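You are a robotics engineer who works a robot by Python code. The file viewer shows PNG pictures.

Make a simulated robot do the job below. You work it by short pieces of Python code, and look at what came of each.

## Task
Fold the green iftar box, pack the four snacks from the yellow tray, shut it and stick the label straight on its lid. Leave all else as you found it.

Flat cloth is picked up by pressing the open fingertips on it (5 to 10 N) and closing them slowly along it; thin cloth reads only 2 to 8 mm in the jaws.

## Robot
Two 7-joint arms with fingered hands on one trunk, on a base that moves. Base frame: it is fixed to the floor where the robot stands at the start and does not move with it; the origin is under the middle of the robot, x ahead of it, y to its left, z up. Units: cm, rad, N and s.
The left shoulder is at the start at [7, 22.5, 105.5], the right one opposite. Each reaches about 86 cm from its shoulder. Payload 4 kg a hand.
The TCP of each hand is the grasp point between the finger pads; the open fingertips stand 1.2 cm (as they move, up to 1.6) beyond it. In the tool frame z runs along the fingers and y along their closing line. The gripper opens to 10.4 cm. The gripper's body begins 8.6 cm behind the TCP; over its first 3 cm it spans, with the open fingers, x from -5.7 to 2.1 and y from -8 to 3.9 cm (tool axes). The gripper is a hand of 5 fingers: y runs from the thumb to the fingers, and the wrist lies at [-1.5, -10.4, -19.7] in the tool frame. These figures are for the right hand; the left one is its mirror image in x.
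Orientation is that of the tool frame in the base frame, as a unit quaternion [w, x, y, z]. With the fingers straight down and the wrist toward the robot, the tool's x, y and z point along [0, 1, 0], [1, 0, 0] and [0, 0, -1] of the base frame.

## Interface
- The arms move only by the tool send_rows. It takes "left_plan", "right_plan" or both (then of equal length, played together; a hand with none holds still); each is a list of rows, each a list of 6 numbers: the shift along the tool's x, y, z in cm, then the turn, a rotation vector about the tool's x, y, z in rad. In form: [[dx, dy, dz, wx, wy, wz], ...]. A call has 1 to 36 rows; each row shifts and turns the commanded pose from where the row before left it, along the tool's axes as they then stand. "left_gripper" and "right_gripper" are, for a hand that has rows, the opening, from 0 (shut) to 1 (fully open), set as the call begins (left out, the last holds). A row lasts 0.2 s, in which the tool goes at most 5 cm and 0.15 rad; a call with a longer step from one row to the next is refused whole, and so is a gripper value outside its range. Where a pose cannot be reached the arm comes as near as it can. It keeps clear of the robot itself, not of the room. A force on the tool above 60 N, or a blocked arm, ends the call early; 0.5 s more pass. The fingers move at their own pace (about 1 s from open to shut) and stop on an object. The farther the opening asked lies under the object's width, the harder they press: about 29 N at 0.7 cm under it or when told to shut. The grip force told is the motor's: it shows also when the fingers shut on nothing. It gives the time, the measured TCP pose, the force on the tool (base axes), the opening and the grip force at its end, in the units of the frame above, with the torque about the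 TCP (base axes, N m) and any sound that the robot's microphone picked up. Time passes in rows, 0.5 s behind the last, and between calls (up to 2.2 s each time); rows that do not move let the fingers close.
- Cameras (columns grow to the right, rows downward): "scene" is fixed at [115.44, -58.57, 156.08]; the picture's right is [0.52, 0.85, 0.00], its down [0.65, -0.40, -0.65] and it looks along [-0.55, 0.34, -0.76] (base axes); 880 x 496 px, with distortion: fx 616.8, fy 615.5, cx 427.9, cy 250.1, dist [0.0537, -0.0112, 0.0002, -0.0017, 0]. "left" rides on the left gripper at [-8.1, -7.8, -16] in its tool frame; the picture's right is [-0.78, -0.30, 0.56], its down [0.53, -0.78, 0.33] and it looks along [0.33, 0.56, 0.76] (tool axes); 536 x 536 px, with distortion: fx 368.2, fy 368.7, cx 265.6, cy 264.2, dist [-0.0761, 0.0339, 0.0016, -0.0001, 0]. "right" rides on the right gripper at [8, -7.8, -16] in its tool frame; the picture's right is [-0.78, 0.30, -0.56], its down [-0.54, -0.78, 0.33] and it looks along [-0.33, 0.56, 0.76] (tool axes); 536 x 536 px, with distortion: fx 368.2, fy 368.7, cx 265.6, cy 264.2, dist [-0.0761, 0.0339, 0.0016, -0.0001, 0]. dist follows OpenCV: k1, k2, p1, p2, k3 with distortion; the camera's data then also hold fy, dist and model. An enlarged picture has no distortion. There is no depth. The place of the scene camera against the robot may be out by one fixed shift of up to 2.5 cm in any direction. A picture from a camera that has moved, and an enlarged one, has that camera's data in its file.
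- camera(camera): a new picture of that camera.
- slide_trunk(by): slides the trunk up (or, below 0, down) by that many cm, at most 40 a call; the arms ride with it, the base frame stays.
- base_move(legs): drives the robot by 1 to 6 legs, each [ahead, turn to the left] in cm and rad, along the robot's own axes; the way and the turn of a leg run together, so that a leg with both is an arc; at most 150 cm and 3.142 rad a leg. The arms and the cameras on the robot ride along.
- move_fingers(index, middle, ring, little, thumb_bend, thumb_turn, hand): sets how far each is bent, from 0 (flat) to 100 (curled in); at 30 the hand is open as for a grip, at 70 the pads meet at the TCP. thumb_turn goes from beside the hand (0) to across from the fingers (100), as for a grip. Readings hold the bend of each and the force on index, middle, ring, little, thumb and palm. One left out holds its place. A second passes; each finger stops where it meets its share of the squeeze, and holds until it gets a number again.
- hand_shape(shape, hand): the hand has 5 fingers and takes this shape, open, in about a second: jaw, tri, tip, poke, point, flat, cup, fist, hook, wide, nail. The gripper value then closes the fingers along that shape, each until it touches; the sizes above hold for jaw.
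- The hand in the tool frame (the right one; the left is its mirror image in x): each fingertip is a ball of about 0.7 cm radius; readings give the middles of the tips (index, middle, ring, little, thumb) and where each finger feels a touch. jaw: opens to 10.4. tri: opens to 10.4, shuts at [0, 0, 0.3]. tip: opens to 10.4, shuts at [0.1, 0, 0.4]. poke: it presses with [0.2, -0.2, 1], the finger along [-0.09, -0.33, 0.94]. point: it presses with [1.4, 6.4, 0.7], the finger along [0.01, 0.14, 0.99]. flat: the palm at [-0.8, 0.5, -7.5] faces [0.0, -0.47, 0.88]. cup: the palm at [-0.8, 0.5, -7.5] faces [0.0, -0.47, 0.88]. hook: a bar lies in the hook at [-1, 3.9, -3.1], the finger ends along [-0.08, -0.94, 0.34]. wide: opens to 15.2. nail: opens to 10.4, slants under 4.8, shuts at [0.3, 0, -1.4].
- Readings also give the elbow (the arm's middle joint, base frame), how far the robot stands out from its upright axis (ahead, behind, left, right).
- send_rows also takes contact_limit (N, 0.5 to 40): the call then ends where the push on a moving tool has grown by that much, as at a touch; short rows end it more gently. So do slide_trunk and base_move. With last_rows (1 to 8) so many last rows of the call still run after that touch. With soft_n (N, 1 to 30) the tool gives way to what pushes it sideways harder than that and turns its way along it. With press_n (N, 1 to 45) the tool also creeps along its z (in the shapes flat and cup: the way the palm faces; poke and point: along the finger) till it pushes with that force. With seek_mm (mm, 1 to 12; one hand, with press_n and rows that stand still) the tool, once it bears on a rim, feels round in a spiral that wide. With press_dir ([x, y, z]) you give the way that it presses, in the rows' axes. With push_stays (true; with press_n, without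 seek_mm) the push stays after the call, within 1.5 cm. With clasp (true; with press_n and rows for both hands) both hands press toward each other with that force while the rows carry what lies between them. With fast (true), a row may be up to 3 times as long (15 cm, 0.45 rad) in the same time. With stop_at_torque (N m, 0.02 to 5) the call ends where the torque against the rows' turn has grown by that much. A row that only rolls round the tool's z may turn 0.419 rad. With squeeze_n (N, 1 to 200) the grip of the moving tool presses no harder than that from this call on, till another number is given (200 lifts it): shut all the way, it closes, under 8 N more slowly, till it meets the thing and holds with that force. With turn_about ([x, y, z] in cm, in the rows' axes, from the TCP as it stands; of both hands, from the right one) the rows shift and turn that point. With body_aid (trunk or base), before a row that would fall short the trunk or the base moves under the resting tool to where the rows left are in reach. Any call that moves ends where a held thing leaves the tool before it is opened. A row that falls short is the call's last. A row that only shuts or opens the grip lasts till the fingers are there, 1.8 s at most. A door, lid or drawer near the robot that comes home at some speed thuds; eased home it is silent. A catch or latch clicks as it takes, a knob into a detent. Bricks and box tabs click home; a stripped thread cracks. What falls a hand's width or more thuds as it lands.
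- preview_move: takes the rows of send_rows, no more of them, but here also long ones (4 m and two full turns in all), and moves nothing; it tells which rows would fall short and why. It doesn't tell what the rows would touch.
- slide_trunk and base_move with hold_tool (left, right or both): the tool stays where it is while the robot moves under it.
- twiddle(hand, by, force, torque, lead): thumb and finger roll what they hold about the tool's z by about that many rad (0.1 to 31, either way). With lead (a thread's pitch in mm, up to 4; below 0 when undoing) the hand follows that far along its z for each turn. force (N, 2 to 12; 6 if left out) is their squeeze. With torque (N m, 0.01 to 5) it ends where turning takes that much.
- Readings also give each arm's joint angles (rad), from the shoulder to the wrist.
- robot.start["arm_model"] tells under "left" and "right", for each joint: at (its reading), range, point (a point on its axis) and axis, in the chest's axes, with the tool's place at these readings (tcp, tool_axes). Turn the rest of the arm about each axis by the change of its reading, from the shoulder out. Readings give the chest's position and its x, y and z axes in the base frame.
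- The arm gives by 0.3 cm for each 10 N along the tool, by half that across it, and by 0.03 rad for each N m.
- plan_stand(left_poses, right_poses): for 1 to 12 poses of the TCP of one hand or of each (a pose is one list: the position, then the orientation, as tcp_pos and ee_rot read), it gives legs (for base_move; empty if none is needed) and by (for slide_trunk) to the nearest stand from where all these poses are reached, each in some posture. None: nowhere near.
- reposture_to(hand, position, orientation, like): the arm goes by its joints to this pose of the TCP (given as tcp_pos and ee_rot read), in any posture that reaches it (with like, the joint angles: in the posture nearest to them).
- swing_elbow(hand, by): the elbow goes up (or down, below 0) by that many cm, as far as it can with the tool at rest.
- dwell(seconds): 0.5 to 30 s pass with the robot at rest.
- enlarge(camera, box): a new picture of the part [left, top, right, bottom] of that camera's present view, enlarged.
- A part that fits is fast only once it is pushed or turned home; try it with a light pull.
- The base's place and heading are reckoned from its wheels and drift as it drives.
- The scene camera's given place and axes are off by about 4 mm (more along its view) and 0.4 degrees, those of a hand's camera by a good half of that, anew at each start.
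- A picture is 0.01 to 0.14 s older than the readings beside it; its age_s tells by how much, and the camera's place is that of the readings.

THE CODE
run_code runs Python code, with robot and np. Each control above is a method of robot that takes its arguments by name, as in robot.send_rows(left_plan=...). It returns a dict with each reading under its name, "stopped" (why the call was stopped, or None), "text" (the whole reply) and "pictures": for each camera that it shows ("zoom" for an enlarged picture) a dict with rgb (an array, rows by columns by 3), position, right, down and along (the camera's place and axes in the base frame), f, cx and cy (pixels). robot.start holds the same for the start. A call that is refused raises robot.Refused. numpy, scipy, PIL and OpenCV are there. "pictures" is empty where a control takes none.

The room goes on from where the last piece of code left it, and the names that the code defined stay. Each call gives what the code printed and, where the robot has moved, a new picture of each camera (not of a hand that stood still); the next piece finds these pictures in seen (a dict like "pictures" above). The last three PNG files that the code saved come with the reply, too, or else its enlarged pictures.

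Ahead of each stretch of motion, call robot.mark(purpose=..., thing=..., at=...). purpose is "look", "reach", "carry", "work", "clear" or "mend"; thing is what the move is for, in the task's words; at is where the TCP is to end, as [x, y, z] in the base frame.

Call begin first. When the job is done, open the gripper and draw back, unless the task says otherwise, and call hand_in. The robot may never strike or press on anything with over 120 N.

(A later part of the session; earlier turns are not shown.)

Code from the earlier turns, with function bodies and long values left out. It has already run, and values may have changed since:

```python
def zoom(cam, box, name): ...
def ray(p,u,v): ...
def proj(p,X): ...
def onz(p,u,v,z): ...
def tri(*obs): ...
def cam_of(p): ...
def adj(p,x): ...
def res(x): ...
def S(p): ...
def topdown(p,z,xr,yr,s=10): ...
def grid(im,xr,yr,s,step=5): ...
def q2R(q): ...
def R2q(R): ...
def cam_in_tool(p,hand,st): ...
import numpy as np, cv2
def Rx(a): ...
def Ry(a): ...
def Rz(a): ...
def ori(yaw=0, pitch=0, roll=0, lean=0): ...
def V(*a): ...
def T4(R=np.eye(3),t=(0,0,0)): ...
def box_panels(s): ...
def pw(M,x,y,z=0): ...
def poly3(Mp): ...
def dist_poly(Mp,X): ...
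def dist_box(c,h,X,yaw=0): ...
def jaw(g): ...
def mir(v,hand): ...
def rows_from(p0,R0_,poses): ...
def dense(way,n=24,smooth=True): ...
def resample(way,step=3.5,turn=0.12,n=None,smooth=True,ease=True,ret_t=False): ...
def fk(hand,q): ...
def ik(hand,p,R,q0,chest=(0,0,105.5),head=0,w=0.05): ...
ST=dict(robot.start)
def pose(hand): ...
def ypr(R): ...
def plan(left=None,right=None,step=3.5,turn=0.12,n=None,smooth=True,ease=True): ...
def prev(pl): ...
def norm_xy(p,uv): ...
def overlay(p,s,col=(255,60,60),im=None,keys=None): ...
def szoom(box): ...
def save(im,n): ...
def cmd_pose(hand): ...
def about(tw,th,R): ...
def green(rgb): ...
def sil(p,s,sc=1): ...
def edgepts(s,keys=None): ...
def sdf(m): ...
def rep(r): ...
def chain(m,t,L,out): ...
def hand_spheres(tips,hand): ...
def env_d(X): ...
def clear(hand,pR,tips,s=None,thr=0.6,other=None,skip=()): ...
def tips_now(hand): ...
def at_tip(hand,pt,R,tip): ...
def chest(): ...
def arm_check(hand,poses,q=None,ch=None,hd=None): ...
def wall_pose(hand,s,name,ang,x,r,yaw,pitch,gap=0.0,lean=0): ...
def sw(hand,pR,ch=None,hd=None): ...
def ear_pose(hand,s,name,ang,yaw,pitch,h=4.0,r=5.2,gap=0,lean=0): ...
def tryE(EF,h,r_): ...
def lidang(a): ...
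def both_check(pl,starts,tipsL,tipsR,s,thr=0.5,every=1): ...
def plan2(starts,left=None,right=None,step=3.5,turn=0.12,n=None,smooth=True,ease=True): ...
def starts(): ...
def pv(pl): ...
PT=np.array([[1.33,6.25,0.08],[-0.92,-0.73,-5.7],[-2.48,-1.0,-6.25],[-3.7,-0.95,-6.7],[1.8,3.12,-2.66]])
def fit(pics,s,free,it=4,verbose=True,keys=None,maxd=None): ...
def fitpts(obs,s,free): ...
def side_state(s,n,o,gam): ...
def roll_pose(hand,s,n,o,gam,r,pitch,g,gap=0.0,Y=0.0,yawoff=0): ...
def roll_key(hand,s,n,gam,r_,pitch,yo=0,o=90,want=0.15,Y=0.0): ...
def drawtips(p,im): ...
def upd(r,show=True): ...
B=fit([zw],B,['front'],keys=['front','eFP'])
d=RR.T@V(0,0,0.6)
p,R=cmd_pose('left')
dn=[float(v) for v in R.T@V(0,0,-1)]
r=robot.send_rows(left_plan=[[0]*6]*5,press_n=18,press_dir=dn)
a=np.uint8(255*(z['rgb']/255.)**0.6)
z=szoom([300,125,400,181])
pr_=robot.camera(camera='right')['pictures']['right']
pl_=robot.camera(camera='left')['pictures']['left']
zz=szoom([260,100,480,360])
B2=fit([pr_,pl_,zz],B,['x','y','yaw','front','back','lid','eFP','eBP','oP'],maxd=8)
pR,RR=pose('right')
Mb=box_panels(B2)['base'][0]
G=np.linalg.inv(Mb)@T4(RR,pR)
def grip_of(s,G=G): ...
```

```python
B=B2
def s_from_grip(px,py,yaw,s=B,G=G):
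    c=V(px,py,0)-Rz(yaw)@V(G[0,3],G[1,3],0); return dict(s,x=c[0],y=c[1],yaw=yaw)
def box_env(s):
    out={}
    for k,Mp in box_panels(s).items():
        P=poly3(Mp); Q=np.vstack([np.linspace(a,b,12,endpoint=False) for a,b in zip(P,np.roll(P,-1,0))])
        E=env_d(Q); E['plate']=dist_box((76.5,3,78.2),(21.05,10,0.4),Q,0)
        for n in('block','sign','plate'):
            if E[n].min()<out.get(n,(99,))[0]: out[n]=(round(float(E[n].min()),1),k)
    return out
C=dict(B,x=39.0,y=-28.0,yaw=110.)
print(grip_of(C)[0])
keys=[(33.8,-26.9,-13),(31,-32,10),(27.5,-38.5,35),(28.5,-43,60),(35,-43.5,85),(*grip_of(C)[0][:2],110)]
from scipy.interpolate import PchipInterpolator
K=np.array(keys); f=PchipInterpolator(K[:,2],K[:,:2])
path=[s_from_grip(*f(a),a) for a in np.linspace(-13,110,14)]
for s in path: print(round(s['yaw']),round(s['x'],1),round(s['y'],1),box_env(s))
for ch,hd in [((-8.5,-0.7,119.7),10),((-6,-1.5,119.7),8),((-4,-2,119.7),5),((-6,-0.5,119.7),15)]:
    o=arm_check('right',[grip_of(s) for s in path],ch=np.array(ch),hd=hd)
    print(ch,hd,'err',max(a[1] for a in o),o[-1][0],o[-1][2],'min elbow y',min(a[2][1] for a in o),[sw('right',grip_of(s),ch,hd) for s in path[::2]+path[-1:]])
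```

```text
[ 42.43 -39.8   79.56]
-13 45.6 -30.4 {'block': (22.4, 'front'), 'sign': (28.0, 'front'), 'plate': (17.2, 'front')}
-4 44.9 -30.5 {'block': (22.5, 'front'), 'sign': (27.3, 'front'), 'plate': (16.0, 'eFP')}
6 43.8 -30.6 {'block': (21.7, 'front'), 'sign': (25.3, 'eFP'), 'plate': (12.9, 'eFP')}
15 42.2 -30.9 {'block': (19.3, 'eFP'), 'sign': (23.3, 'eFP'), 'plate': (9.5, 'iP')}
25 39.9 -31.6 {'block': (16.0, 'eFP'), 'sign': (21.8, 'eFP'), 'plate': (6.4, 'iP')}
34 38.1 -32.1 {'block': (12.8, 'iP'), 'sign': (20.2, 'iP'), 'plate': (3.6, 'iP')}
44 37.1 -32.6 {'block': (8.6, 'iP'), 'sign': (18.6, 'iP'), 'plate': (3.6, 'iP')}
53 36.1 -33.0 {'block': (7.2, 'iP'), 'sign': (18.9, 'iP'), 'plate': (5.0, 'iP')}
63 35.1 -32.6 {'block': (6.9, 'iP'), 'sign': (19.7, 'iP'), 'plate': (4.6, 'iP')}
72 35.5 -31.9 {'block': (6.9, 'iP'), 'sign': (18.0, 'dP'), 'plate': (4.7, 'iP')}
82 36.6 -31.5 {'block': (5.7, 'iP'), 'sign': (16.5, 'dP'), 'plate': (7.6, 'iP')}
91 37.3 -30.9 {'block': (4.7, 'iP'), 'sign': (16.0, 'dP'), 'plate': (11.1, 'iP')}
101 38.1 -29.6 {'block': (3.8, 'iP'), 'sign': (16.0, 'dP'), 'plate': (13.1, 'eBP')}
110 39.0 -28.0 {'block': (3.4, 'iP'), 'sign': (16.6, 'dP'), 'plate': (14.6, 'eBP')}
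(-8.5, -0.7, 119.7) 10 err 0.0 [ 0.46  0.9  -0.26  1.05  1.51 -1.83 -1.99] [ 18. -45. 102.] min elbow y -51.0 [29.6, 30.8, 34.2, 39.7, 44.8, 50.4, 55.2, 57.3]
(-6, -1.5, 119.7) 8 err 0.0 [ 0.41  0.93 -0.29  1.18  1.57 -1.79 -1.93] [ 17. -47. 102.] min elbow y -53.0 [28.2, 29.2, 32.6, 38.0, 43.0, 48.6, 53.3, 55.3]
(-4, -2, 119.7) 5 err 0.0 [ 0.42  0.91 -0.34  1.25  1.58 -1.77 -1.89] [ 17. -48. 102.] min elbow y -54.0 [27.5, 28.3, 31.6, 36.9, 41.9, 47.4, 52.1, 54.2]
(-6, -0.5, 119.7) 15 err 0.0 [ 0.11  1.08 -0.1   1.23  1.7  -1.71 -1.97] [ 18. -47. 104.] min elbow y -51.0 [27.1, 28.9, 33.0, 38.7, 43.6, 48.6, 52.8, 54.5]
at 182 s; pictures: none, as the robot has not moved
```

```python
def ear_search(name,s,yaws,pitches,angs=(0,30,60,90,120,140,160),h=4.2,r=6.0):
    for ang in angs:
        res=[]
        for yw in yaws:
            for pt in pitches:
                w=ear_pose('left',s,name,ang,yw,pt,h=h,r=r)
                c=clear('left',w,PT,dict(s,**{name:ang}),3.0)
                c={k:v for k,v in c.items() if not(k.startswith('index') and k.endswith(name))}
                m=min(c.values()) if c else 3
                c2=clear('left',w,PT,dict(s,**{name:ang}),3.0).get('index/'+name,3)
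                res.append((min(m,1.0),yw,pt,c2,list(c.items())[:1]))
        print(name,ang,[(a[1],a[2],a[0],a[3]) for a in res if a[0]>=0.5])
ear_search('eFP',C,(-100,-70,-40),(-5,5,15,25))
ear_search('eBP',dict(C,eFP=80),(-100,-70,-40),(-5,5,15,25))
```

```text
eFP 0 [(-100, -5, 1.0, -0.2), (-100, 5, 1.0, -0.3), (-100, 15, 1.0, -0.5), (-100, 25, 1.0, -0.6), (-70, -5, 1.0, -0.2), (-70, 5, 1.0, -0.2), (-70, 15, 1.0, -0.2), (-70, 25, 1.0, -0.2), (-40, -5, 1.0, -0.3), (-40, 5, 1.0, -0.1), (-40, 15, 1.0, -0.0), (-40, 25, 1.0, 0.1)]
eFP 30 [(-100, -5, 1.0, -0.2), (-100, 5, 1.0, -0.2), (-100, 15, 1.0, -0.2), (-100, 25, 1.0, -0.2), (-70, -5, 1.0, -0.3), (-70, 5, 1.0, -0.1), (-70, 15, 1.0, -0.0), (-70, 25, 1.0, 0.1), (-40, -5, 1.0, -0.3), (-40, 5, 1.0, -0.1), (-40, 15, 1.0, 0.1), (-40, 25, 1.0, 0.2)]
eFP 60 [(-100, -5, 1.0, -0.2), (-100, 5, 1.0, -0.1), (-100, 15, 1.0, 0.0), (-100, 25, 1.0, 0.1), (-70, -5, 1.0, -0.3), (-70, 5, 1.0, -0.1), (-70, 15, 1.0, 0.1), (-70, 25, 1.0, 0.2), (-40, -5, 1.0, -0.3), (-40, 5, 1.0, -0.1), (-40, 15, 1.0, 0.2), (-40, 25, 1.0, 0.3)]
eFP 90 [(-70, -5, 1.0, -0.3), (-70, 5, 1.0, -0.0), (-70, 15, 1.0, 0.2), (-70, 25, 1.0, 0.3), (-40, -5, 1.0, -0.3), (-40, 5, 1.0, -0.0), (-40, 15, 1.0, 0.2), (-40, 25, 1.0, 0.3)]
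eFP 120 [(-70, -5, 1.0, -0.2), (-70, 5, 1.0, -0.0), (-70, 15, 1.0, 0.2), (-70, 25, 1.0, 0.3), (-40, -5, 1.0, -0.2), (-40, 5, 1.0, -0.0), (-40, 15, 1.0, 0.1), (-40, 25, 1.0, 0.2)]
eFP 140 [(-100, -5, 0.7, -0.2), (-70, -5, 1.0, -0.2), (-70, 5, 1.0, -0.0), (-70, 15, 1.0, 0.1), (-70, 25, 1.0, 0.2)]
eFP 160 [(-100, -5, 1.0, -0.2), (-70, -5, 0.8, -0.1), (-70, 5, 0.8, -0.0), (-70, 15, 0.9, 0.1), (-70, 25, 1.0, 0.1)]
eBP 0 [(-100, -5, 1.0, -0.2), (-100, 5, 1.0, -0.1), (-70, -5, 1.0, -0.2), (-70, 5, 1.0, -0.1), (-40, -5, 1.0, -0.1), (-40, 5, 1.0, -0.3), (-40, 15, 1.0, -0.4), (-40, 25, 1.0, -0.5)]
eBP 30 [(-100, 5, 1.0, -0.0), (-100, 15, 1.0, 0.2), (-70, -5, 1.0, -0.2), (-70, 5, 1.0, -0.1), (-70, 15, 1.0, 0.0), (-70, 25, 1.0, 0.2), (-40, -5, 1.0, -0.1), (-40, 5, 1.0, -0.1), (-40, 15, 1.0, -0.1), (-40, 25, 1.0, -0.1)]
eBP 60 [(-100, 15, 1.0, 0.2), (-100, 25, 1.0, 0.3), (-70, -5, 0.5, -0.3), (-70, 5, 1.0, -0.0), (-70, 15, 1.0, 0.2), (-70, 25, 1.0, 0.3), (-40, -5, 1.0, -0.2), (-40, 5, 1.0, -0.1), (-40, 15, 1.0, 0.0), (-40, 25, 1.0, 0.2)]
eBP 90 [(-70, 15, 1.0, 0.2), (-70, 25, 1.0, 0.3), (-40, -5, 1.0, -0.3), (-40, 5, 1.0, -0.0), (-40, 15, 1.0, 0.2), (-40, 25, 1.0, 0.3)]
eBP 120 [(-40, -5, 0.8, -0.3)]
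eBP 140 [(-40, 5, 0.5, -0.0)]
eBP 160 []
at 182 s; pictures: none, as the robot has not moved
```

```python
s=dict(C,eFP=80)
for ang in (0,45,90,120,140,160):
    res=[]
    for yw in (-70,-55,-40,-25,-10,5,20):
        for pt in (5,15,25,35):
            for ln in (-20,-10,0,10,20):
                w=ear_pose('left',s,'eBP',ang,yw,pt,h=4.4,r=6.0,lean=ln)
                c=clear('left',w,PT,dict(s,eBP=ang),3.0)
                c2=c.get('index/eBP',3)
                c={k:v for k,v in c.items() if not(k.startswith('index') and k.endswith('eBP'))}
                m=min(c.values()) if c else 3
                res.append((min(m,1.2),yw,pt,ln,c2,list(c.keys())[:1]))
    res=[a for a in res if a[4]>-0.15]
    res.sort(key=lambda a:(-a[0],abs(a[3]),abs(a[1]+50)))
    print(ang,res[:14])
```

```text
0 [(1.2, -70, 5, 0, -0.1, ['ring/block']), (1.2, -40, 5, -10, 0.0, ['little/block']), (1.2, -25, 5, -10, -0.0, ['thumb_tip/eBP']), (1.2, -10, 5, -10, -0.1, ['thumb_tip/eBP']), (1.2, -25, 5, -20, 0.1, ['little/block']), (1.2, -10, 5, -20, 0.0, ['thumb_tip/eBP']), (1.2, 5, 5, -20, -0.1, ['thumb_tip/eBP']), (0.9, -40, 15, -10, -0.1, ['little/block']), (0.9, -25, 15, -20, -0.0, ['palm/block']), (0.8, -55, 5, -10, 0.1, ['little/block']), (0.6, -70, 5, -10, 0.1, ['little/block']), (0.6, -40, 5, -20, 0.2, ['little/block']), (0.2, -70, 15, 0, -0.1, ['little/block']), (0.1, -40, 15, -20, 0.1, ['little_tip/block'])]
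45 [(1.2, -55, 5, 0, -0.1, ['thumb_tip/eBP']), (1.2, -55, 15, 0, 0.0, ['thumb_tip/eBP']), (1.2, -55, 25, 0, 0.2, ['thumb_tip/eBP']), (1.2, -55, 35, 0, 0.2, ['palm/block']), (1.2, -40, 5, 0, -0.1, ['thumb_tip/eBP']), (1.2, -40, 15, 0, -0.0, ['thumb_tip/eBP']), (1.2, -40, 25, 0, 0.0, ['thumb_tip/eBP']), (1.2, -40, 35, 0, 0.1, ['thumb_tip/eBP']), (1.2, -70, 5, 0, -0.1, ['middle/dP']), (1.2, -70, 15, 0, 0.1, ['thumb_tip/eBP']), (1.2, -70, 25, 0, 0.2, ['palm/block']), (1.2, -25, 5, 0, -0.1, ['thumb_tip/eBP']), (1.2, -25, 15, 0, -0.1, ['thumb_tip/eBP']), (1.2, -25, 25, 0, -0.1, ['thumb_tip/eBP'])]
90 [(1.2, -55, 5, 0, -0.0, ['little/dP']), (1.2, -55, 15, 0, 0.2, ['index/eFP']), (1.2, -55, 25, 0, 0.3, ['index/eFP']), (1.2, -55, 35, 0, 0.4, ['index/eFP']), (1.2, -40, 5, 0, -0.0, ['index/eFP']), (1.2, -40, 15, 0, 0.2, ['index/eFP']), (1.2, -40, 25, 0, 0.3, ['index/eFP']), (1.2, -40, 35, 0, 0.4, ['index/eFP']), (1.2, -70, 15, 0, 0.2, ['little/dP']), (1.2, -70, 25, 0, 0.3, ['index/eFP']), (1.2, -70, 35, 0, 0.4, ['index/eFP']), (1.2, -25, 5, 0, -0.1, ['thumb_tip/eFP']), (1.2, -25, 15, 0, 0.1, ['thumb_tip/eFP']), (1.2, -55, 5, -10, 0.0, ['ring/dP'])]
120 [(1.2, -70, 35, 0, 0.4, ['ring/dP']), (1.2, -70, 35, -10, 0.3, ['wrist/block']), (1.2, -70, 35, 10, 0.4, ['little/dP']), (1.2, -70, 5, 20, 0.2, ['thumb_tip/eFP']), (1.2, -70, 35, 20, 0.5, ['little/dP']), (1.0, -55, 25, -20, 0.2, ['thumb/eFP']), (1.0, -70, 15, 20, 0.3, ['little/dP']), (1.0, -70, 25, 20, 0.4, ['little/dP']), (0.9, -40, 5, -20, -0.0, ['thumb/eFP']), (0.9, -70, 25, -20, 0.1, ['middle/dP']), (0.8, -55, 25, -10, 0.3, ['thumb/eFP']), (0.8, -55, 15, -20, 0.1, ['ring/dP']), (0.7, -55, 25, 0, 0.3, ['thumb/eFP']), (0.7, -55, 35, 0, 0.4, ['thumb_tip/eFP'])]
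140 [(1.2, 5, 5, 10, -0.1, ['middle/eFP']), (1.1, -55, 35, 20, 0.5, ['thumb/eFP']), (1.1, -10, 5, 20, -0.1, ['middle/eFP']), (1.0, -55, 35, 10, 0.4, ['thumb/eFP']), (0.9, -55, 35, 0, 0.3, ['thumb/eFP']), (0.9, -10, 5, 10, -0.1, ['middle/eFP']), (0.8, 20, 5, 0, -0.0, ['ring/eFP']), (0.8, -55, 35, -10, 0.3, ['thumb/eFP']), (0.8, -55, 25, 20, 0.4, ['thumb/eFP']), (0.7, -40, 5, 0, -0.0, ['thumb/eFP']), (0.7, -10, 5, 0, -0.0, ['thumb/eFP']), (0.7, -55, 25, 10, 0.3, ['little/dP']), (0.7, 20, 15, 10, -0.0, ['ring/eFP']), (0.7, -55, 25, -20, 0.1, ['ring/dP'])]
160 [(1.2, -10, 5, 0, -0.0, ['middle/eFP']), (1.2, 5, 5, 0, -0.0, ['ring/eFP']), (1.2, 20, 5, 0, -0.0, ['little/eFP']), (1.2, -10, 5, -10, -0.1, ['middle/eFP']), (1.2, -10, 5, 10, 0.0, ['index_tip/back']), (1.2, 5, 5, 10, -0.0, ['index/back']), (1.2, 20, 5, 10, -0.1, ['index/back']), (1.2, 20, 15, 10, 0.1, ['little/eFP']), (1.2, -10, 5, 20, 0.1, ['index_tip/back']), (1.2, -10, 15, 20, 0.2, ['middle/eFP']), (1.2, 5, 5, 20, -0.1, ['index_tip/back']), (1.2, 5, 15, 20, 0.2, ['ring/eFP']), (1.2, 20, 15, 20, 0.0, ['index_tip/back']), (1.1, -25, 5, 10, 0.1, ['thumb/eFP'])]
at 182 s; pictures: none, as the robot has not moved
```

```python
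def ear_tab(name,s,angs,yaws,pts,lns=(0,),h=4.4,r=6.0):
    T={}
    for ang in angs:
        for yw in yaws:
            for pt in pts:
                for ln in lns:
                    w=ear_pose('left',s,name,ang,yw,pt,h=h,r=r,lean=ln)
                    c=clear('left',w,PT,dict(s,**{name:ang}),3.0)
                    c={k:v for k,v in c.items() if not(k.startswith('index') and k.endswith(name))}
                    T[ang,yw,pt,ln]=(min(c.values()) if c else 3,list(c)[:1])
    return T
angs=(-2,30,60,90,120,140,160); yaws=(-100,-85,-70,-55,-40,-25,-10); pts=(0,10,20,30)
for name,s in (('eBP',C),('eFP',dict(C,eBP=80))):
    T=ear_tab(name,s,angs,yaws,pts)
    print(name)
    for pt in pts:
        for yw in yaws: print(' ',pt,yw,[T[a,yw,pt,0][0] for a in angs], [T[a,yw,pt,0][1] for a in angs if T[a,yw,pt,0][0]<0.7][:3])
```

```text
eBP
  0 -100 [1.8, 1.0, -0.8, -1.5, -1.8, -1.8, -1.5] [['ring/dP'], ['palm/dP'], ['palm/dP']]
  0 -85 [1.9, 1.5, -0.2, -0.8, -1.7, -2.0, -2.0] [['ring/dP'], ['palm/dP'], ['palm/dP']]
  0 -70 [1.6, 2.1, 1.0, -0.9, -1.4, -1.8, -1.9] [['little/dP'], ['palm/dP'], ['palm/dP']]
  0 -55 [1.5, 1.9, 2.3, 0.7, -0.0, -1.2, -1.6] [['palm/dP'], ['palm/dP'], ['palm/dP']]
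  0 -40 [1.6, 1.7, 2.3, 2.6, 1.5, 0.4, -1.1] [['little/dP'], ['little/dP']]
  0 -25 [1.7, 1.5, 1.9, 2.6, 3, 2.2, 0.5] [['little/dP']]
  0 -10 [1.7, 1.5, 1.7, 2.3, 2.7, 3, 1.9] []
  10 -100 [0.4, 2.4, 0.4, -1.0, -1.6, -1.6, -1.4] [['thumb/block'], ['ring/dP'], ['palm/dP']]
  10 -85 [0.7, 2.7, 1.3, -0.4, -1.6, -1.8, -1.7] [['palm/dP'], ['palm/dP'], ['palm/dP']]
  10 -70 [0.8, 2.3, 2.5, 0.4, -1.4, -1.3, -1.4] [['little/dP'], ['palm/dP'], ['palm/dP']]
  10 -55 [1.1, 1.9, 2.7, 2.1, 0.3, -0.8, -1.5] [['little/dP'], ['palm/dP'], ['palm/dP']]
  10 -40 [1.5, 1.6, 2.3, 3, 2.3, 1.1, -0.6] [['little/dP']]
  10 -25 [1.7, 1.4, 1.9, 2.7, 3, 3, 1.5] []
  10 -10 [1.9, 1.5, 1.6, 1.7, 1.6, 2.5, 2.0] []
  20 -100 [-0.9, 0.9, 1.9, -0.6, -1.5, -1.4, -1.0] [['thumb/block'], ['ring/dP'], ['palm/dP']]
  20 -85 [-0.4, 1.4, 2.8, 0.5, -1.3, -1.4, -1.6] [['thumb/block'], ['ring/dP'], ['palm/dP']]
  20 -70 [-0.3, 1.6, 3, 2.0, -0.6, -1.0, -0.9] [['little/block'], ['little/dP'], ['palm/dP']]
  20 -55 [0.2, 2.0, 2.8, 3, 1.2, -0.6, -0.9] [['little/block'], ['little/dP'], ['palm/dP']]
  20 -40 [1.3, 1.7, 2.4, 3, 3, 1.8, -0.1] [['little/dP']]
  20 -25 [1.7, 1.5, 2.0, 2.5, 2.4, 3, 2.0] []
  20 -10 [2.0, 1.5, 1.7, 0.7, 0.7, 1.4, 2.0] []
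  30 -100 [-2.0, -0.9, 0.2, 0.7, -0.9, -1.0, -1.0] [['thumb/block'], ['thumb/block'], ['palm/block']]
  30 -85 [-1.7, -0.5, 0.8, 0.7, -0.5, -0.8, -0.6] [['thumb/block'], ['palm/block'], ['ring/dP']]
  30 -70 [-1.1, 0.8, 1.6, 2.8, 1.0, -0.7, -0.6] [['little_tip/block'], ['ring/dP'], ['middle/eBP']]
  30 -55 [-0.7, 1.5, 3.0, 3, 2.6, 0.8, -0.5] [['little_tip/block'], ['ring/dP']]
  30 -40 [0.9, 1.8, 2.5, 3, 3, 2.9, 1.0] []
  30 -25 [1.8, 1.6, 2.1, 1.9, 1.5, 1.8, 2.0] []
  30 -10 [2.2, 1.6, 1.7, -0.3, -0.6, -0.1, 0.6] [['thumb/eFP'], ['thumb/eFP'], ['palm/eFP']]
eFP
  0 -100 [1.5, 1.9, 2.0, -0.0, -0.7, -0.1, 1.2] [['palm/dP'], ['palm/dP'], ['wrist/dP']]
  0 -85 [1.6, 2.3, 3.0, 1.7, 0.6, 1.5, 1.6] [['ring/eBP']]
  0 -70 [1.9, 2.6, 3, 1.8, 1.2, 1.6, 0.8] []
  0 -55 [2.2, 3.0, 3, 1.8, 2.0, 1.1, -0.2] [['thumb/eFP']]
  0 -40 [2.6, 3, 3, 1.8, 1.3, 0.3, -0.8] [['thumb_tip/eFP'], ['thumb/front']]
  0 -25 [2.9, 3, 2.9, 1.8, 0.5, -0.5, -0.6] [['thumb_tip/eFP'], ['thumb/front'], ['thumb/front']]
  0 -10 [3, 3, 2.5, 1.3, -0.4, -0.7, -0.8] [['thumb/eFP'], ['thumb/front'], ['thumb_tip/front']]
  10 -100 [1.4, 1.9, 1.9, -0.4, -1.2, -0.7, 0.4] [['palm/dP'], ['palm/dP'], ['palm/dP']]
  10 -85 [1.6, 2.3, 3, 1.4, -0.1, 0.4, 1.4] [['ring/eBP'], ['ring/eBP']]
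  10 -70 [1.8, 2.7, 3, 1.8, 1.0, 0.8, 0.9] []
  10 -55 [2.2, 3, 3, 1.8, 1.9, 1.2, -0.3] [['thumb/eFP']]
  10 -40 [2.6, 3, 3, 1.9, 1.4, 0.2, -0.8] [['thumb/front'], ['thumb/front']]
  10 -25 [3, 3, 3, 1.9, 0.5, -0.9, -0.7] [['thumb_tip/eFP'], ['thumb/front'], ['thumb_tip/front']]
  10 -10 [3, 3, 2.8, 1.4, -0.8, -0.9, -0.9] [['thumb/front'], ['thumb/front'], ['middle/front']]
  20 -100 [1.5, 2.0, 2.4, -0.2, -1.1, -0.9, -0.1] [['palm/dP'], ['palm/dP'], ['ring/eBP']]
  20 -85 [1.6, 2.4, 3, 1.6, -0.2, -0.5, 0.1] [['ring/eBP'], ['ring/eBP'], ['ring/eBP']]
  20 -70 [1.9, 2.8, 3, 1.7, 0.6, -0.0, 0.9] [['middle/eBP'], ['ring/eBP']]
  20 -55 [2.3, 3, 3, 1.9, 1.8, 1.1, -0.3] [['thumb/front']]
  20 -40 [2.7, 3, 3, 1.9, 1.6, 0.2, -0.8] [['thumb/front'], ['thumb/front']]
  20 -25 [3, 3, 3, 1.9, 0.6, -0.9, -0.7] [['thumb_tip/eFP'], ['thumb/front'], ['thumb_tip/front']]
  20 -10 [3, 3, 3, 1.6, -0.8, -0.6, -0.9] [['thumb/front'], ['thumb/front'], ['middle/front']]
  30 -100 [1.6, 2.1, 1.1, 0.6, -1.0, -1.0, -0.8] [['little/dP'], ['ring/eBP'], ['middle/eBP']]
  30 -85 [1.7, 2.5, 3, 1.6, -0.3, -1.0, -0.8] [['middle/eBP'], ['little/eBP'], ['ring/eBP']]
  30 -70 [2.0, 2.9, 3, 1.7, 0.6, -0.8, -0.1] [['middle/eBP'], ['ring/eBP'], ['little/eBP']]
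  30 -55 [2.4, 3, 3, 1.9, 1.8, 0.9, -0.3] [['thumb/front']]
  30 -40 [2.8, 3, 3, 1.9, 1.7, 0.2, -0.8] [['thumb/front'], ['thumb/front']]
  30 -25 [3, 3, 3, 1.9, 0.7, -0.8, -0.5] [['thumb/front'], ['thumb_tip/front']]
  30 -10 [3, 3, 3, 1.7, -0.9, -0.8, -0.7] [['thumb/front'], ['thumb/front'], ['middle/front']]
at 182 s; pictures: none, as the robot has not moved
```

```python
st=starts()
Lw=(V(25,-5,96),ori(-35,10))
pR,RR=pose('right')
Rg=(pR+V(0,0,0.35),RR)
pl=plan2(st,left=[(st['left'][0]+V(-0.5,1.5,5),st['left'][1]),Lw],step=4.0,turn=0.13)
n=len(pl['left_plan'])
pl['right_plan']=rows_from(*st['right'],[st['right']]*(n-2)+[Rg]*2)
both_check(pl,st,PT,np.array(ST['right_fingertips']),B,thr=0.5) 
print(n,sw('left',Lw),sw('left',Lw,(-7.3,-0.8,119.7),9), st['right'][0], pR)
pv(pl)
```

```text
1 L {'index_tip/tN': -0.3, 'index_tip/oN': -0.2, 'index_tip/iN': -0.1, 'index_tip/eFN': 0.3} R {'index_tip/iN': -0.3, 'middle_tip/iN': -0.2, 'little_tip/iN': -0.2, 'ring_tip/iN': -0.1}
2 L {} R {'index_tip/iN': -0.3, 'middle_tip/iN': -0.2, 'little_tip/iN': -0.2, 'ring_tip/iN': -0.1}
3 L {} R {'index_tip/iN': -0.3, 'middle_tip/iN': -0.2, 'little_tip/iN': -0.2, 'ring_tip/iN': -0.1}
4 L {} R {'index_tip/iN': -0.3, 'middle_tip/iN': -0.2, 'little_tip/iN': -0.2, 'ring_tip/iN': -0.1}
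5 L {} R {'index_tip/iN': -0.3, 'middle_tip/iN': -0.2, 'little_tip/iN': -0.2, 'ring_tip/iN': -0.1}
6 L {} R {'index_tip/iN': -0.3, 'middle_tip/iN': -0.2, 'little_tip/iN': -0.2, 'ring_tip/iN': -0.1}
7 L {} R {'index_tip/iN': -0.3, 'middle_tip/iN': -0.2, 'little_tip/iN': -0.2, 'ring_tip/iN': -0.1}
8 L {} R {'index_tip/iN': -0.3, 'middle_tip/iN': -0.2, 'little_tip/iN': -0.2, 'ring_tip/iN': -0.1}
9 L {} R {'index_tip/iN': -0.2, 'middle_tip/iN': -0.1, 'little_tip/iN': -0.1, 'thumb_tip/oN': 0.1}
10 L {} R {'index_tip/iN': -0.2, 'middle_tip/iN': -0.1, 'little_tip/iN': -0.1, 'thumb_tip/oN': 0.1}
10 25.2 26.9 [ 33.67 -26.95  79.35] [ 33.8  -26.94  79.56]
preview: every row is in reach
at 182 s; pictures: scene
```

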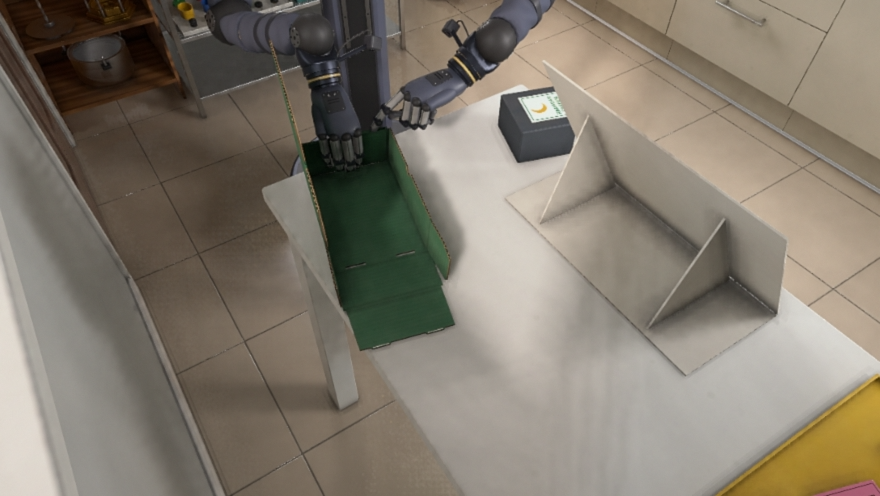

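```python
Lw=(V(30,-5,95),ori(-40,12))
pl=plan2(st,left=[(st['left'][0]+V(-0.5,1.5,5),st['left'][1]),Lw],step=4.0,turn=0.13)
n=len(pl['left_plan']); pl['right_plan']=rows_from(*st['right'],[st['right']]*(n-2)+[Rg]*2)
robot.mark(purpose='clear',thing='near side wall of the iftar box',at=[30,-5,95])
upd(robot.send_rows(**pl,right_gripper=0,squeeze_n=20))
robot.mark(purpose='work',thing='stand for turning the iftar box',at=[float(v) for v in Rg[0]])
upd(robot.base_move(legs=[[10,0.42]],hold_tool='both')); print(ST['robot x, y, heading'],ST['chest position'])
pr_=robot.camera(camera='right')['pictures']['right']; zz=szoom([260,100,480,360])
pl_=robot.camera(camera='left')['pictures']['left']
B2=fit([pr_,zz],B,['x','y','yaw','front','back','lid','eFP','eBP','oP'],maxd=12)
save(np.hstack([overlay(pr_,B2),overlay(pl_,B2)]),'a'); save(drawtips(zz,overlay(zz,B2)),'b')
```

```text
t 185.1 stopped: None
  right [33.8, -26.9, 80.05] ypl [-9.8  0.2  0.4] F [-0.8, 1.2, 0.4] w 1.02 ff [9.7, 4.0, 0.7, 0.8, 15.2, 0.1] elb [-5.33, -33.02, 89.82] q [0.33, 0.229, -0.45, 1.77, 0.119, -1.356, 0.4]
  >> right_touch: [[0.67, 0.81, 0.41], [-1.21, 0.7, 0.29], [-2.77, 0.56, -0.07], [-4.2, 0.54, -1.36], [-0.02, -0.15, 0.13]]
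t 189.4 stopped: None
  right [33.68, -26.96, 79.93] ypl [-9.7  0.3  0.5] F [-0.3, 0.9, -0.1] w 0.99 ff [9.3, 3.9, 0.8, 0.6, 14.7, 0.0] elb [-4.52, -39.22, 93.48] q [-0.457, 0.504, 0.075, 2.354, 0.131, -1.304, 0.63]
  >> right_touch: [[0.55, 0.73, 0.27], [-0.98, 0.7, 0.37], [-2.68, 0.62, -0.11], [-4.21, 0.48, -1.36], [-0.14, -0.19, 0.1]]
[-6.63, -0.72, 0.152] [-6.63, -0.86, 119.89]
{'x': 45.73, 'y': -30.52, 'yaw': -13.9, 'front': 88.29, 'back': 88.6, 'lid': -1.08, 'eFP': -5.83, 'eBP': -2.08, 'oP': -0.51} median err px 1.2 n 546
at 189 s; pictures: scene, right, left, a.png, b.png
```

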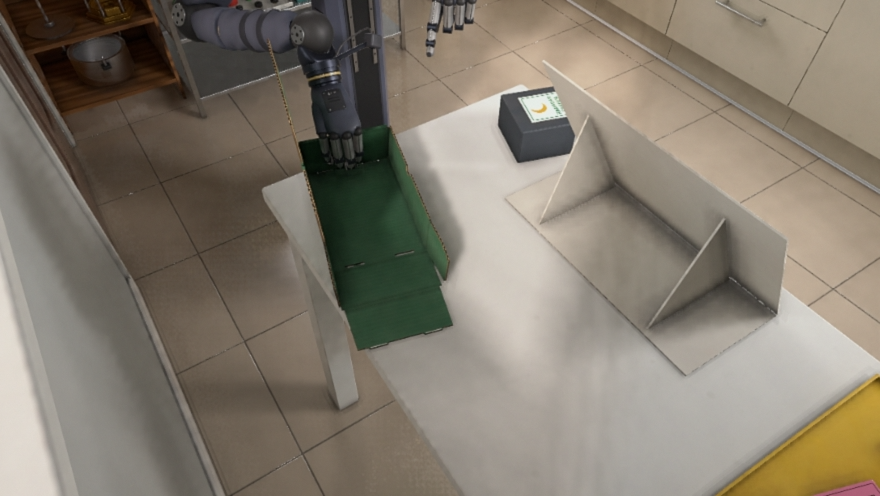

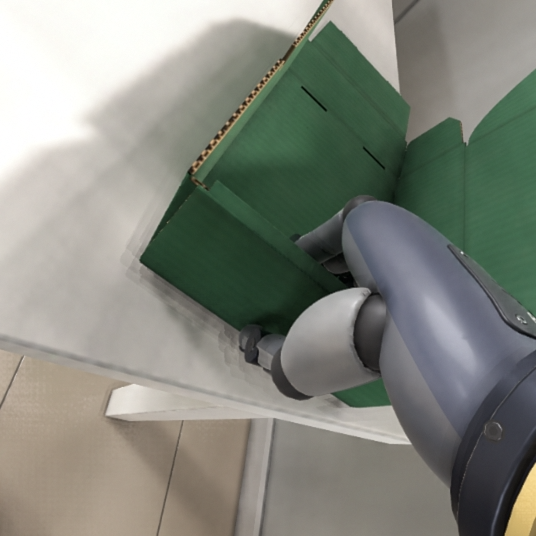

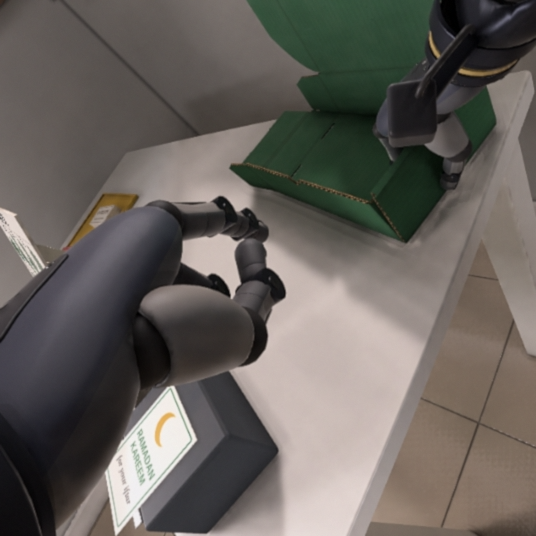

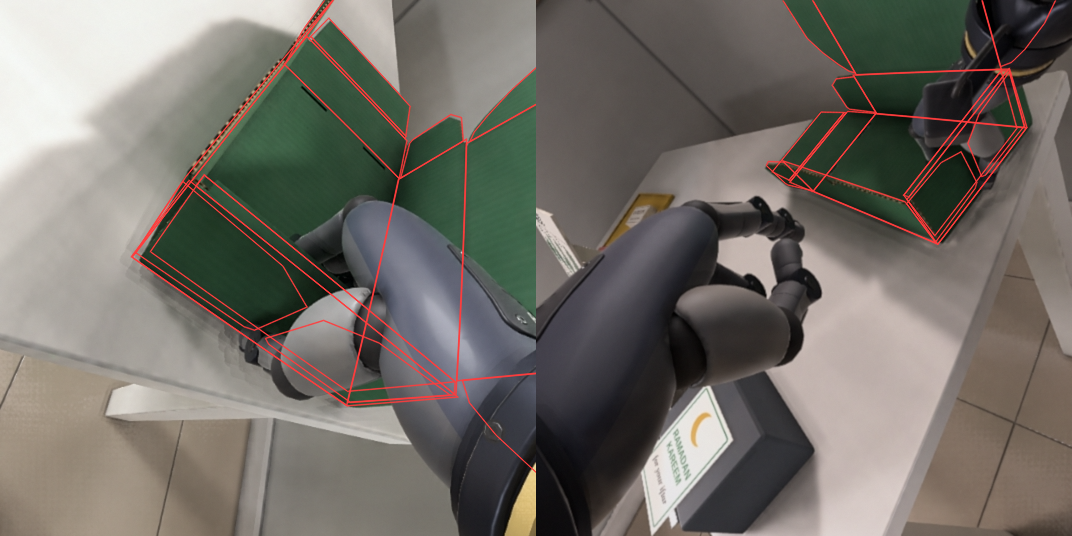

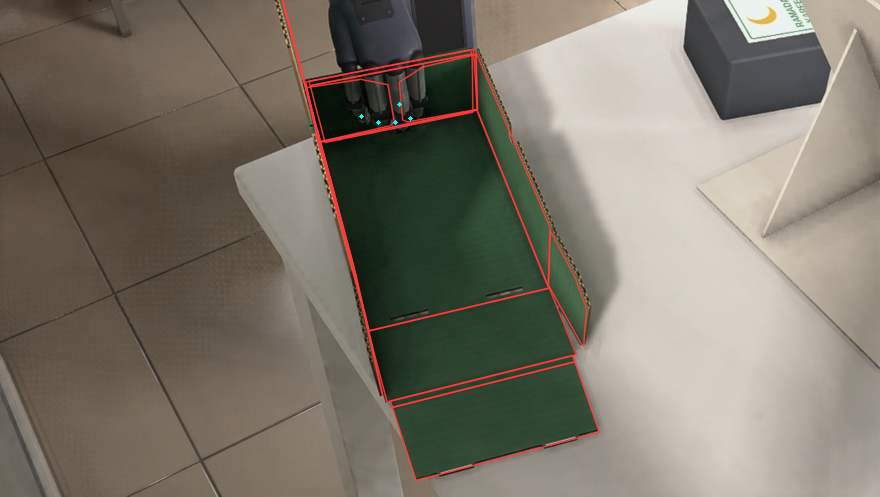

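```python
B=dict(B2); pR,RR=pose('right')
Mb=box_panels(B)['base'][0]; G=np.linalg.inv(Mb)@T4(RR,pR-V(0,0,0.37))
def grip_of(s):
    M=box_panels(s)['base'][0]@G; return M[:3,3],M[:3,:3]
def s_from_grip(px,py,yaw,s=None):
    s=B if s is None else s
    c=V(px,py,0)-Rz(yaw)@V(G[0,3],G[1,3],0); return dict(s,x=c[0],y=c[1],yaw=yaw)
C=dict(B,x=39.0,y=-28.3,yaw=110.)
keys=[(*pR[:2],B['yaw']),(31.5,-32,10),(28.5,-38.5,35),(29.5,-42.5,60),(35.5,-43,85),(*grip_of(C)[0][:2],110)]
K=np.array(keys); f=PchipInterpolator(K[:,2],K[:,:2])
n=22; w=np.ones(n); w[0]=w[-1]=0.35; w[1]=w[-2]=0.75; u=np.cumsum(w)/w.sum()
path=[s_from_grip(*f(a),a) for a in B['yaw']+(110-B['yaw'])*u]
print([min(v[0] for v in box_env(s).values()) for s in path])
st=starts()
lift=np.r_[0.45,[0.6]*(n-3),0.4,0.1]
wr=[(grip_of(s)[0]+V(0,0,l),grip_of(s)[1]) for s,l in zip(path,lift)]
hov=ear_pose('left',C,'eBP',-2,-25,10,h=4.4,r=5.8,gap=1.2); hov=(hov[0]+V(0,0,9),hov[1]); print(hov[0])
Lw2=(V(27,-3,94),ori(-28,10))
wl=[st['left']]*(n-8)+resample([st['left'],Lw2],n=8)
pl={'right_plan':rows_from(*st['right'],wr),'left_plan':rows_from(*st['left'],wl)}
for i in range(n):
    c=clear('left',wl[i],PT,path[i],3.0); c2=clear('right',wr[i],np.array(ST['right_fingertips']),None,2.0,skip=('table',))
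    if c or c2: print(i,c,c2)
print(np.abs(np.array(pl['right_plan'])).max(0).round(2), sw('left',Lw2))
pv(pl)
```

```text
[17.1, 16.6, 15.0, 12.9, 10.8, 8.5, 6.5, 4.6, 2.8, 2.0, 3.2, 3.9, 3.8, 2.9, 4.0, 5.3, 4.5, 4.0, 3.7, 3.5, 3.5, 3.6]
[37.57 -4.37 90.49]
[1.95 1.54 0.29 0.01 0.01 0.11] 27.1
preview: every row is in reach
at 189 s; pictures: scene
```

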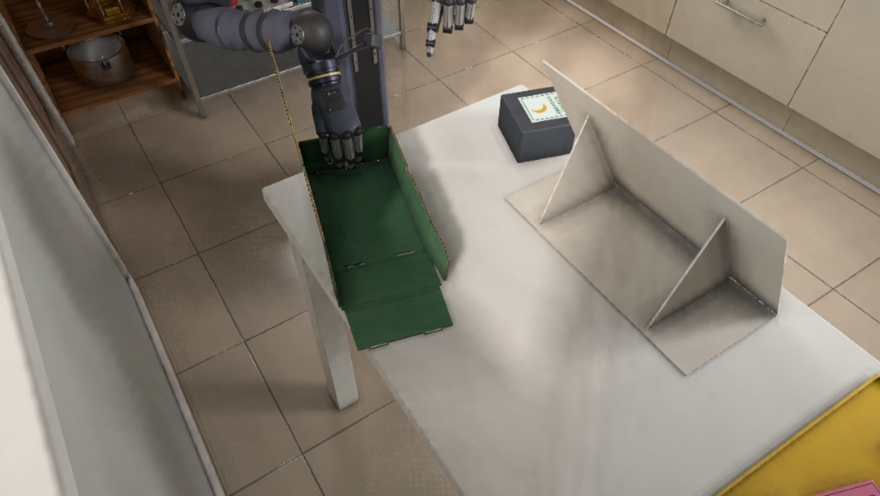

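```python
keys=[(*pR[:2],B['yaw']),(31,-32.5,10),(27.8,-39.3,35),(29,-43,60),(35.5,-43.2,85),(*grip_of(C)[0][:2],110)]
K=np.array(keys); f=PchipInterpolator(K[:,2],K[:,:2])
path=[s_from_grip(*f(a),a) for a in B['yaw']+(110-B['yaw'])*u]
print([min(v[0] for v in box_env(s).values()) for s in path])
wr=[(grip_of(s)[0]+V(0,0,l),grip_of(s)[1]) for s,l in zip(path,lift)]
print([clear('left',st['left'],PT,s,3.0) for s in path[-4:]])
pl={'right_plan':rows_from(*st['right'],wr)}
if pv(pl):
    robot.mark(purpose='carry',thing='iftar box, turned so that its open side can be folded',at=[float(v) for v in wr[-1][0]])
    upd(robot.send_rows(**pl))
    pr_=robot.camera(camera='right')['pictures']['right']; zz=szoom([240,20,520,240]); pl_=robot.camera(camera='left')['pictures']['left']
    B=fit([pr_,pl_,zz],C,['x','y','yaw','front','back','lid','eFP','eBP','oP'],maxd=20)
    save(np.hstack([overlay(pr_,B),overlay(pl_,B)]),'a'); save(drawtips(zz,overlay(zz,B)),'b')
```

```text
[17.1, 16.7, 15.3, 13.4, 11.4, 9.1, 7.2, 5.4, 3.6, 3.0, 4.2, 4.7, 4.4, 3.4, 4.3, 5.5, 4.7, 4.2, 3.8, 3.5, 3.5, 3.6]
[{}, {}, {}, {}]
preview: every row is in reach
t 194.3 stopped: None
  right [42.61, -40.37, 79.53] ypl [114.1   0.9   0.3] F [1.2, -0.9, 3.1] w 0.9 ff [10.4, 3.4, 1.2, 0.1, 16.0, 0.0] elb [17.96, -46.89, 103.16] q [0.456, 0.967, -0.374, 1.115, 1.62, -1.765, -1.988]
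  >> right_touch: [[0.75, 0.84, 0.39], [-0.98, 0.7, 0.29], [-2.79, 0.52, -0.16], -, [0.01, -0.23, 0.04]]
{'x': 39.52, 'y': -28.19, 'yaw': 107.92, 'front': 87.66, 'back': 88.8, 'lid': -3.17, 'eFP': -1.7, 'eBP': -1.78, 'oP': -0.43} median err px 1.09 n 802
at 194 s; pictures: scene, right, a.png, b.png
```

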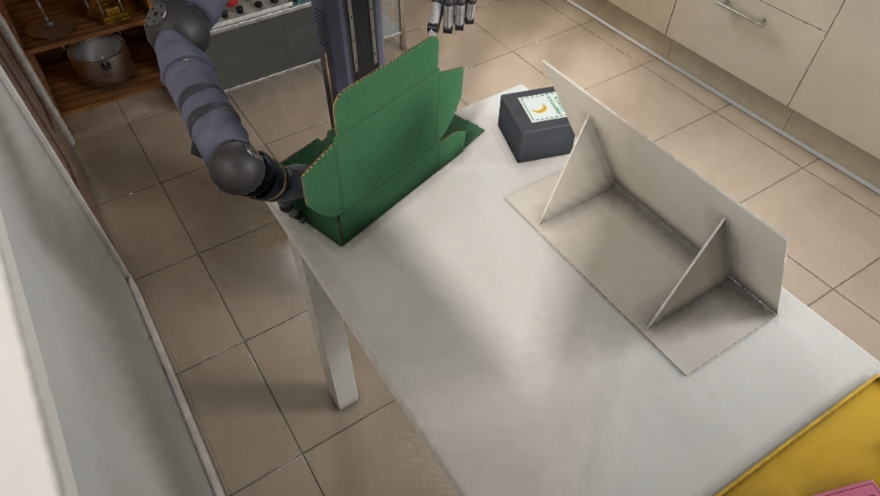

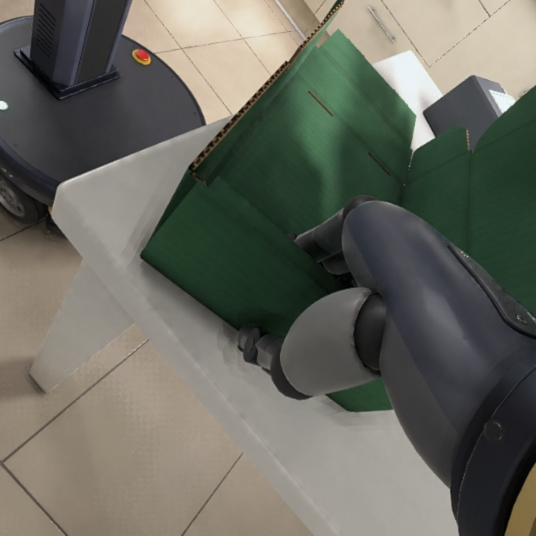

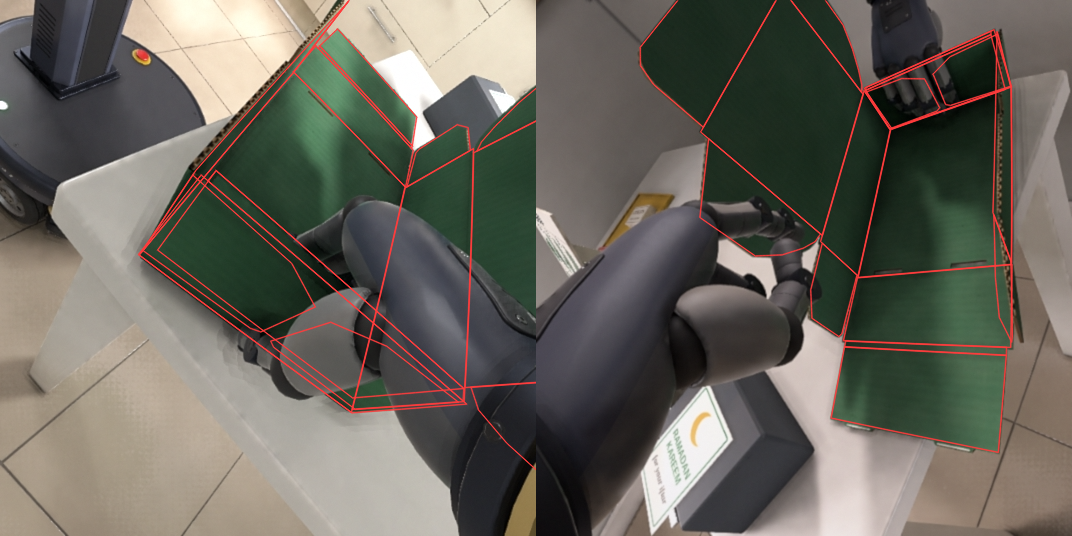

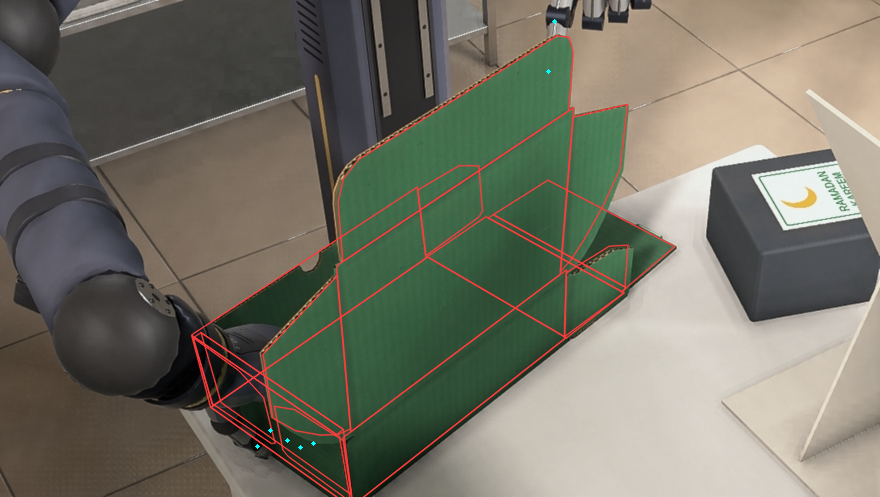

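```python
B['eFP']=-7
st=starts()
def E(name,a,yw,pt,s,h=4.4,r=5.9,gap=0): return ear_pose('left',s,name,a,yw,pt,h=h,r=r,gap=gap)
a0=E('eBP',-2,-27,10,B,gap=1.1)
app=[(a0[0]+V(-1.0,1.5,7.5),a0[1]),(a0[0]+V(0,0.2,2.5),a0[1]),a0]
P1=resample([st['left']]+app,step=3.0,turn=0.12)
angs=np.linspace(8,158,12)
P2=[E('eBP',a,-27,10,B) for a in angs]
P3=[E('eBP',158,-27,10,B),E('eBP',145,-27,10,B,h=5.2),E('eBP',122,-28,10,B,h=6.6),E('eBP',100,-30,10,B,h=8.2),E('eBP',80,-33,10,B,h=9.8)]
sts=[B]*len(P1)+[dict(B,eBP=a) for a in angs]+[dict(B,eBP=a) for a in (158,145,122,100,80)]
for i,(w,s) in enumerate(zip(P1+P2+P3,sts)):
    c=clear('left',w,PT,s,1.3,('right',pose('right'),np.array(ST['right_fingertips'])))
    print(i,round(s['eBP']),w[0].round(1),dict(list(c.items())[:4]))
pl={'left_plan':rows_from(*st['left'],P1+P2+P3)}
Rd=(st['right'][0]-V(0,0,0.25),st['right'][1]); pl['right_plan']=rows_from(*st['right'],[Rd]*len(pl['left_plan']))
print(len(pl['left_plan'])); pv(pl)
```

```text
0 -2 [31.3 -4.3 94.1] {}
1 -2 [33.8 -3.6 92.6] {}
2 -2 [36.2 -3.  91. ] {}
3 -2 [37.9 -2.7 88.7] {}
4 -2 [38.6 -3.4 85.9] {}
5 -2 [38.8 -4.1 83. ] {'index/eBP': 1.1, 'index_tip/eBP': 1.1}
6 -2 [38.8 -4.2 81.5] {'index/eBP': 0.6, 'thumb_tip/eBP': 0.8, 'index_tip/eBP': 1.2}
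7 8 [36.7 -4.7 81.5] {'index/eBP': -0.3, 'index_tip/eBP': 0.0}
8 22 [35.4 -5.3 81.6] {'index/eBP': -0.2, 'index_tip/eBP': 0.0}
9 35 [34.3 -6.2 81.6] {'index/eBP': -0.2, 'index_tip/eBP': 0.0}
10 49 [33.5 -7.3 81.6] {'index/eBP': -0.1, 'index_tip/eBP': 0.0}
11 63 [32.9 -8.6 81.6] {'index/eBP': -0.1, 'index_tip/eBP': 0.0}
12 76 [32.6 -9.9 81.7] {'index/eBP': -0.0, 'index_tip/eBP': 0.0}
13 90 [ 32.7 -11.4  81.7] {'index/eBP': 0.0, 'index_tip/eBP': 0.0}
14 103 [ 33.1 -12.7  81.7] {'index_tip/eBP': 0.0, 'index/eBP': 0.1}
15 117 [ 33.8 -13.9  81.7] {'index_tip/eBP': 0.0, 'index/eBP': 0.1}
16 131 [ 34.8 -15.   81.6] {'index_tip/eBP': 0.0, 'index/eBP': 0.1}
17 144 [ 35.9 -15.7  81.6] {'index_tip/eBP': 0.0, 'index/eBP': 0.1}
18 158 [ 37.3 -16.2  81.6] {'index_tip/eBP': 0.0, 'index/eBP': 0.1}
19 158 [ 37.3 -16.2  81.6] {'index_tip/eBP': 0.0, 'index/eBP': 0.1}
20 145 [ 36.  -15.8  82.4] {'index_tip/eBP': 0.0, 'index/eBP': 0.1}
21 122 [ 34.2 -14.2  83.9] {'index_tip/eBP': 0.1, 'index/eBP': 0.6}
22 100 [ 33.2 -12.1  85.5] {'index_tip/eBP': 1.2}
23 80 [33.1 -9.8 87.1] {}
24
preview: every row is in reach
at 194 s; pictures: scene
```

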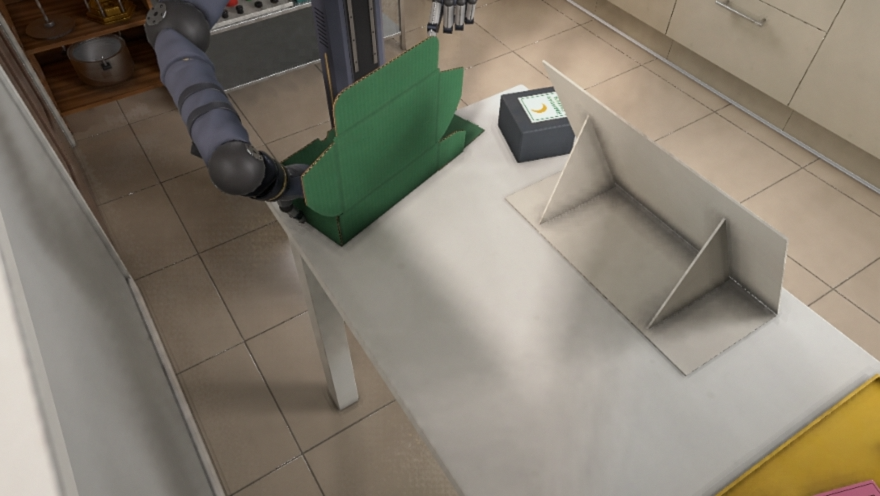

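```python
robot.mark(purpose='work',thing='fold the back ear of the iftar box in',at=[33.1,-9.8,87.1])
upd(robot.send_rows(**pl)); print(ST['left_tcp_pos'],ST['left_force'])
def look(s,free,maxd=15,box=[240,20,520,240],keys=None,cams=('right','left','scene')):
    global pr_,pl_,zz
    pr_=robot.camera(camera='right')['pictures']['right']; zz=szoom(box); pl_=robot.camera(camera='left')['pictures']['left']
    d=dict(right=pr_,left=pl_,scene=zz)
    if free: s=fit([d[c] for c in cams],s,free,maxd=maxd,keys=keys)
    save(np.hstack([overlay(pr_,s),overlay(pl_,s)]),'a'); save(drawtips(zz,overlay(zz,s)),'b')
    return s
B=look(dict(B,eBP=80),['x','y','yaw','back','lid'])
```

```text
t 200.2 stopped: None
  right [42.58, -40.36, 79.48] ypl [114.2   0.9   0.3] F [-1.0, -0.3, 5.8] w 0.91 ff [10.2, 3.3, 3.0, 0.2, 17.1, 0.0] elb [17.8, -46.54, 102.94] q [0.456, 0.965, -0.374, 1.112, 1.618, -1.765, -1.993]
  >> right_touch: [[0.61, 0.76, 0.24], [-1.09, 0.65, 0.41], [-2.72, 0.57, -0.05], -, [-0.04, -0.24, 0.1]]
[33.06, -10.08, 87.1] [-0.1, 0.4, 0.7]
{'x': 38.92, 'y': -28.22, 'yaw': 110.53, 'back': 91.16, 'lid': -6.49} median err px 1.89 n 681
at 200 s; pictures: scene, left, a.png, b.png
```

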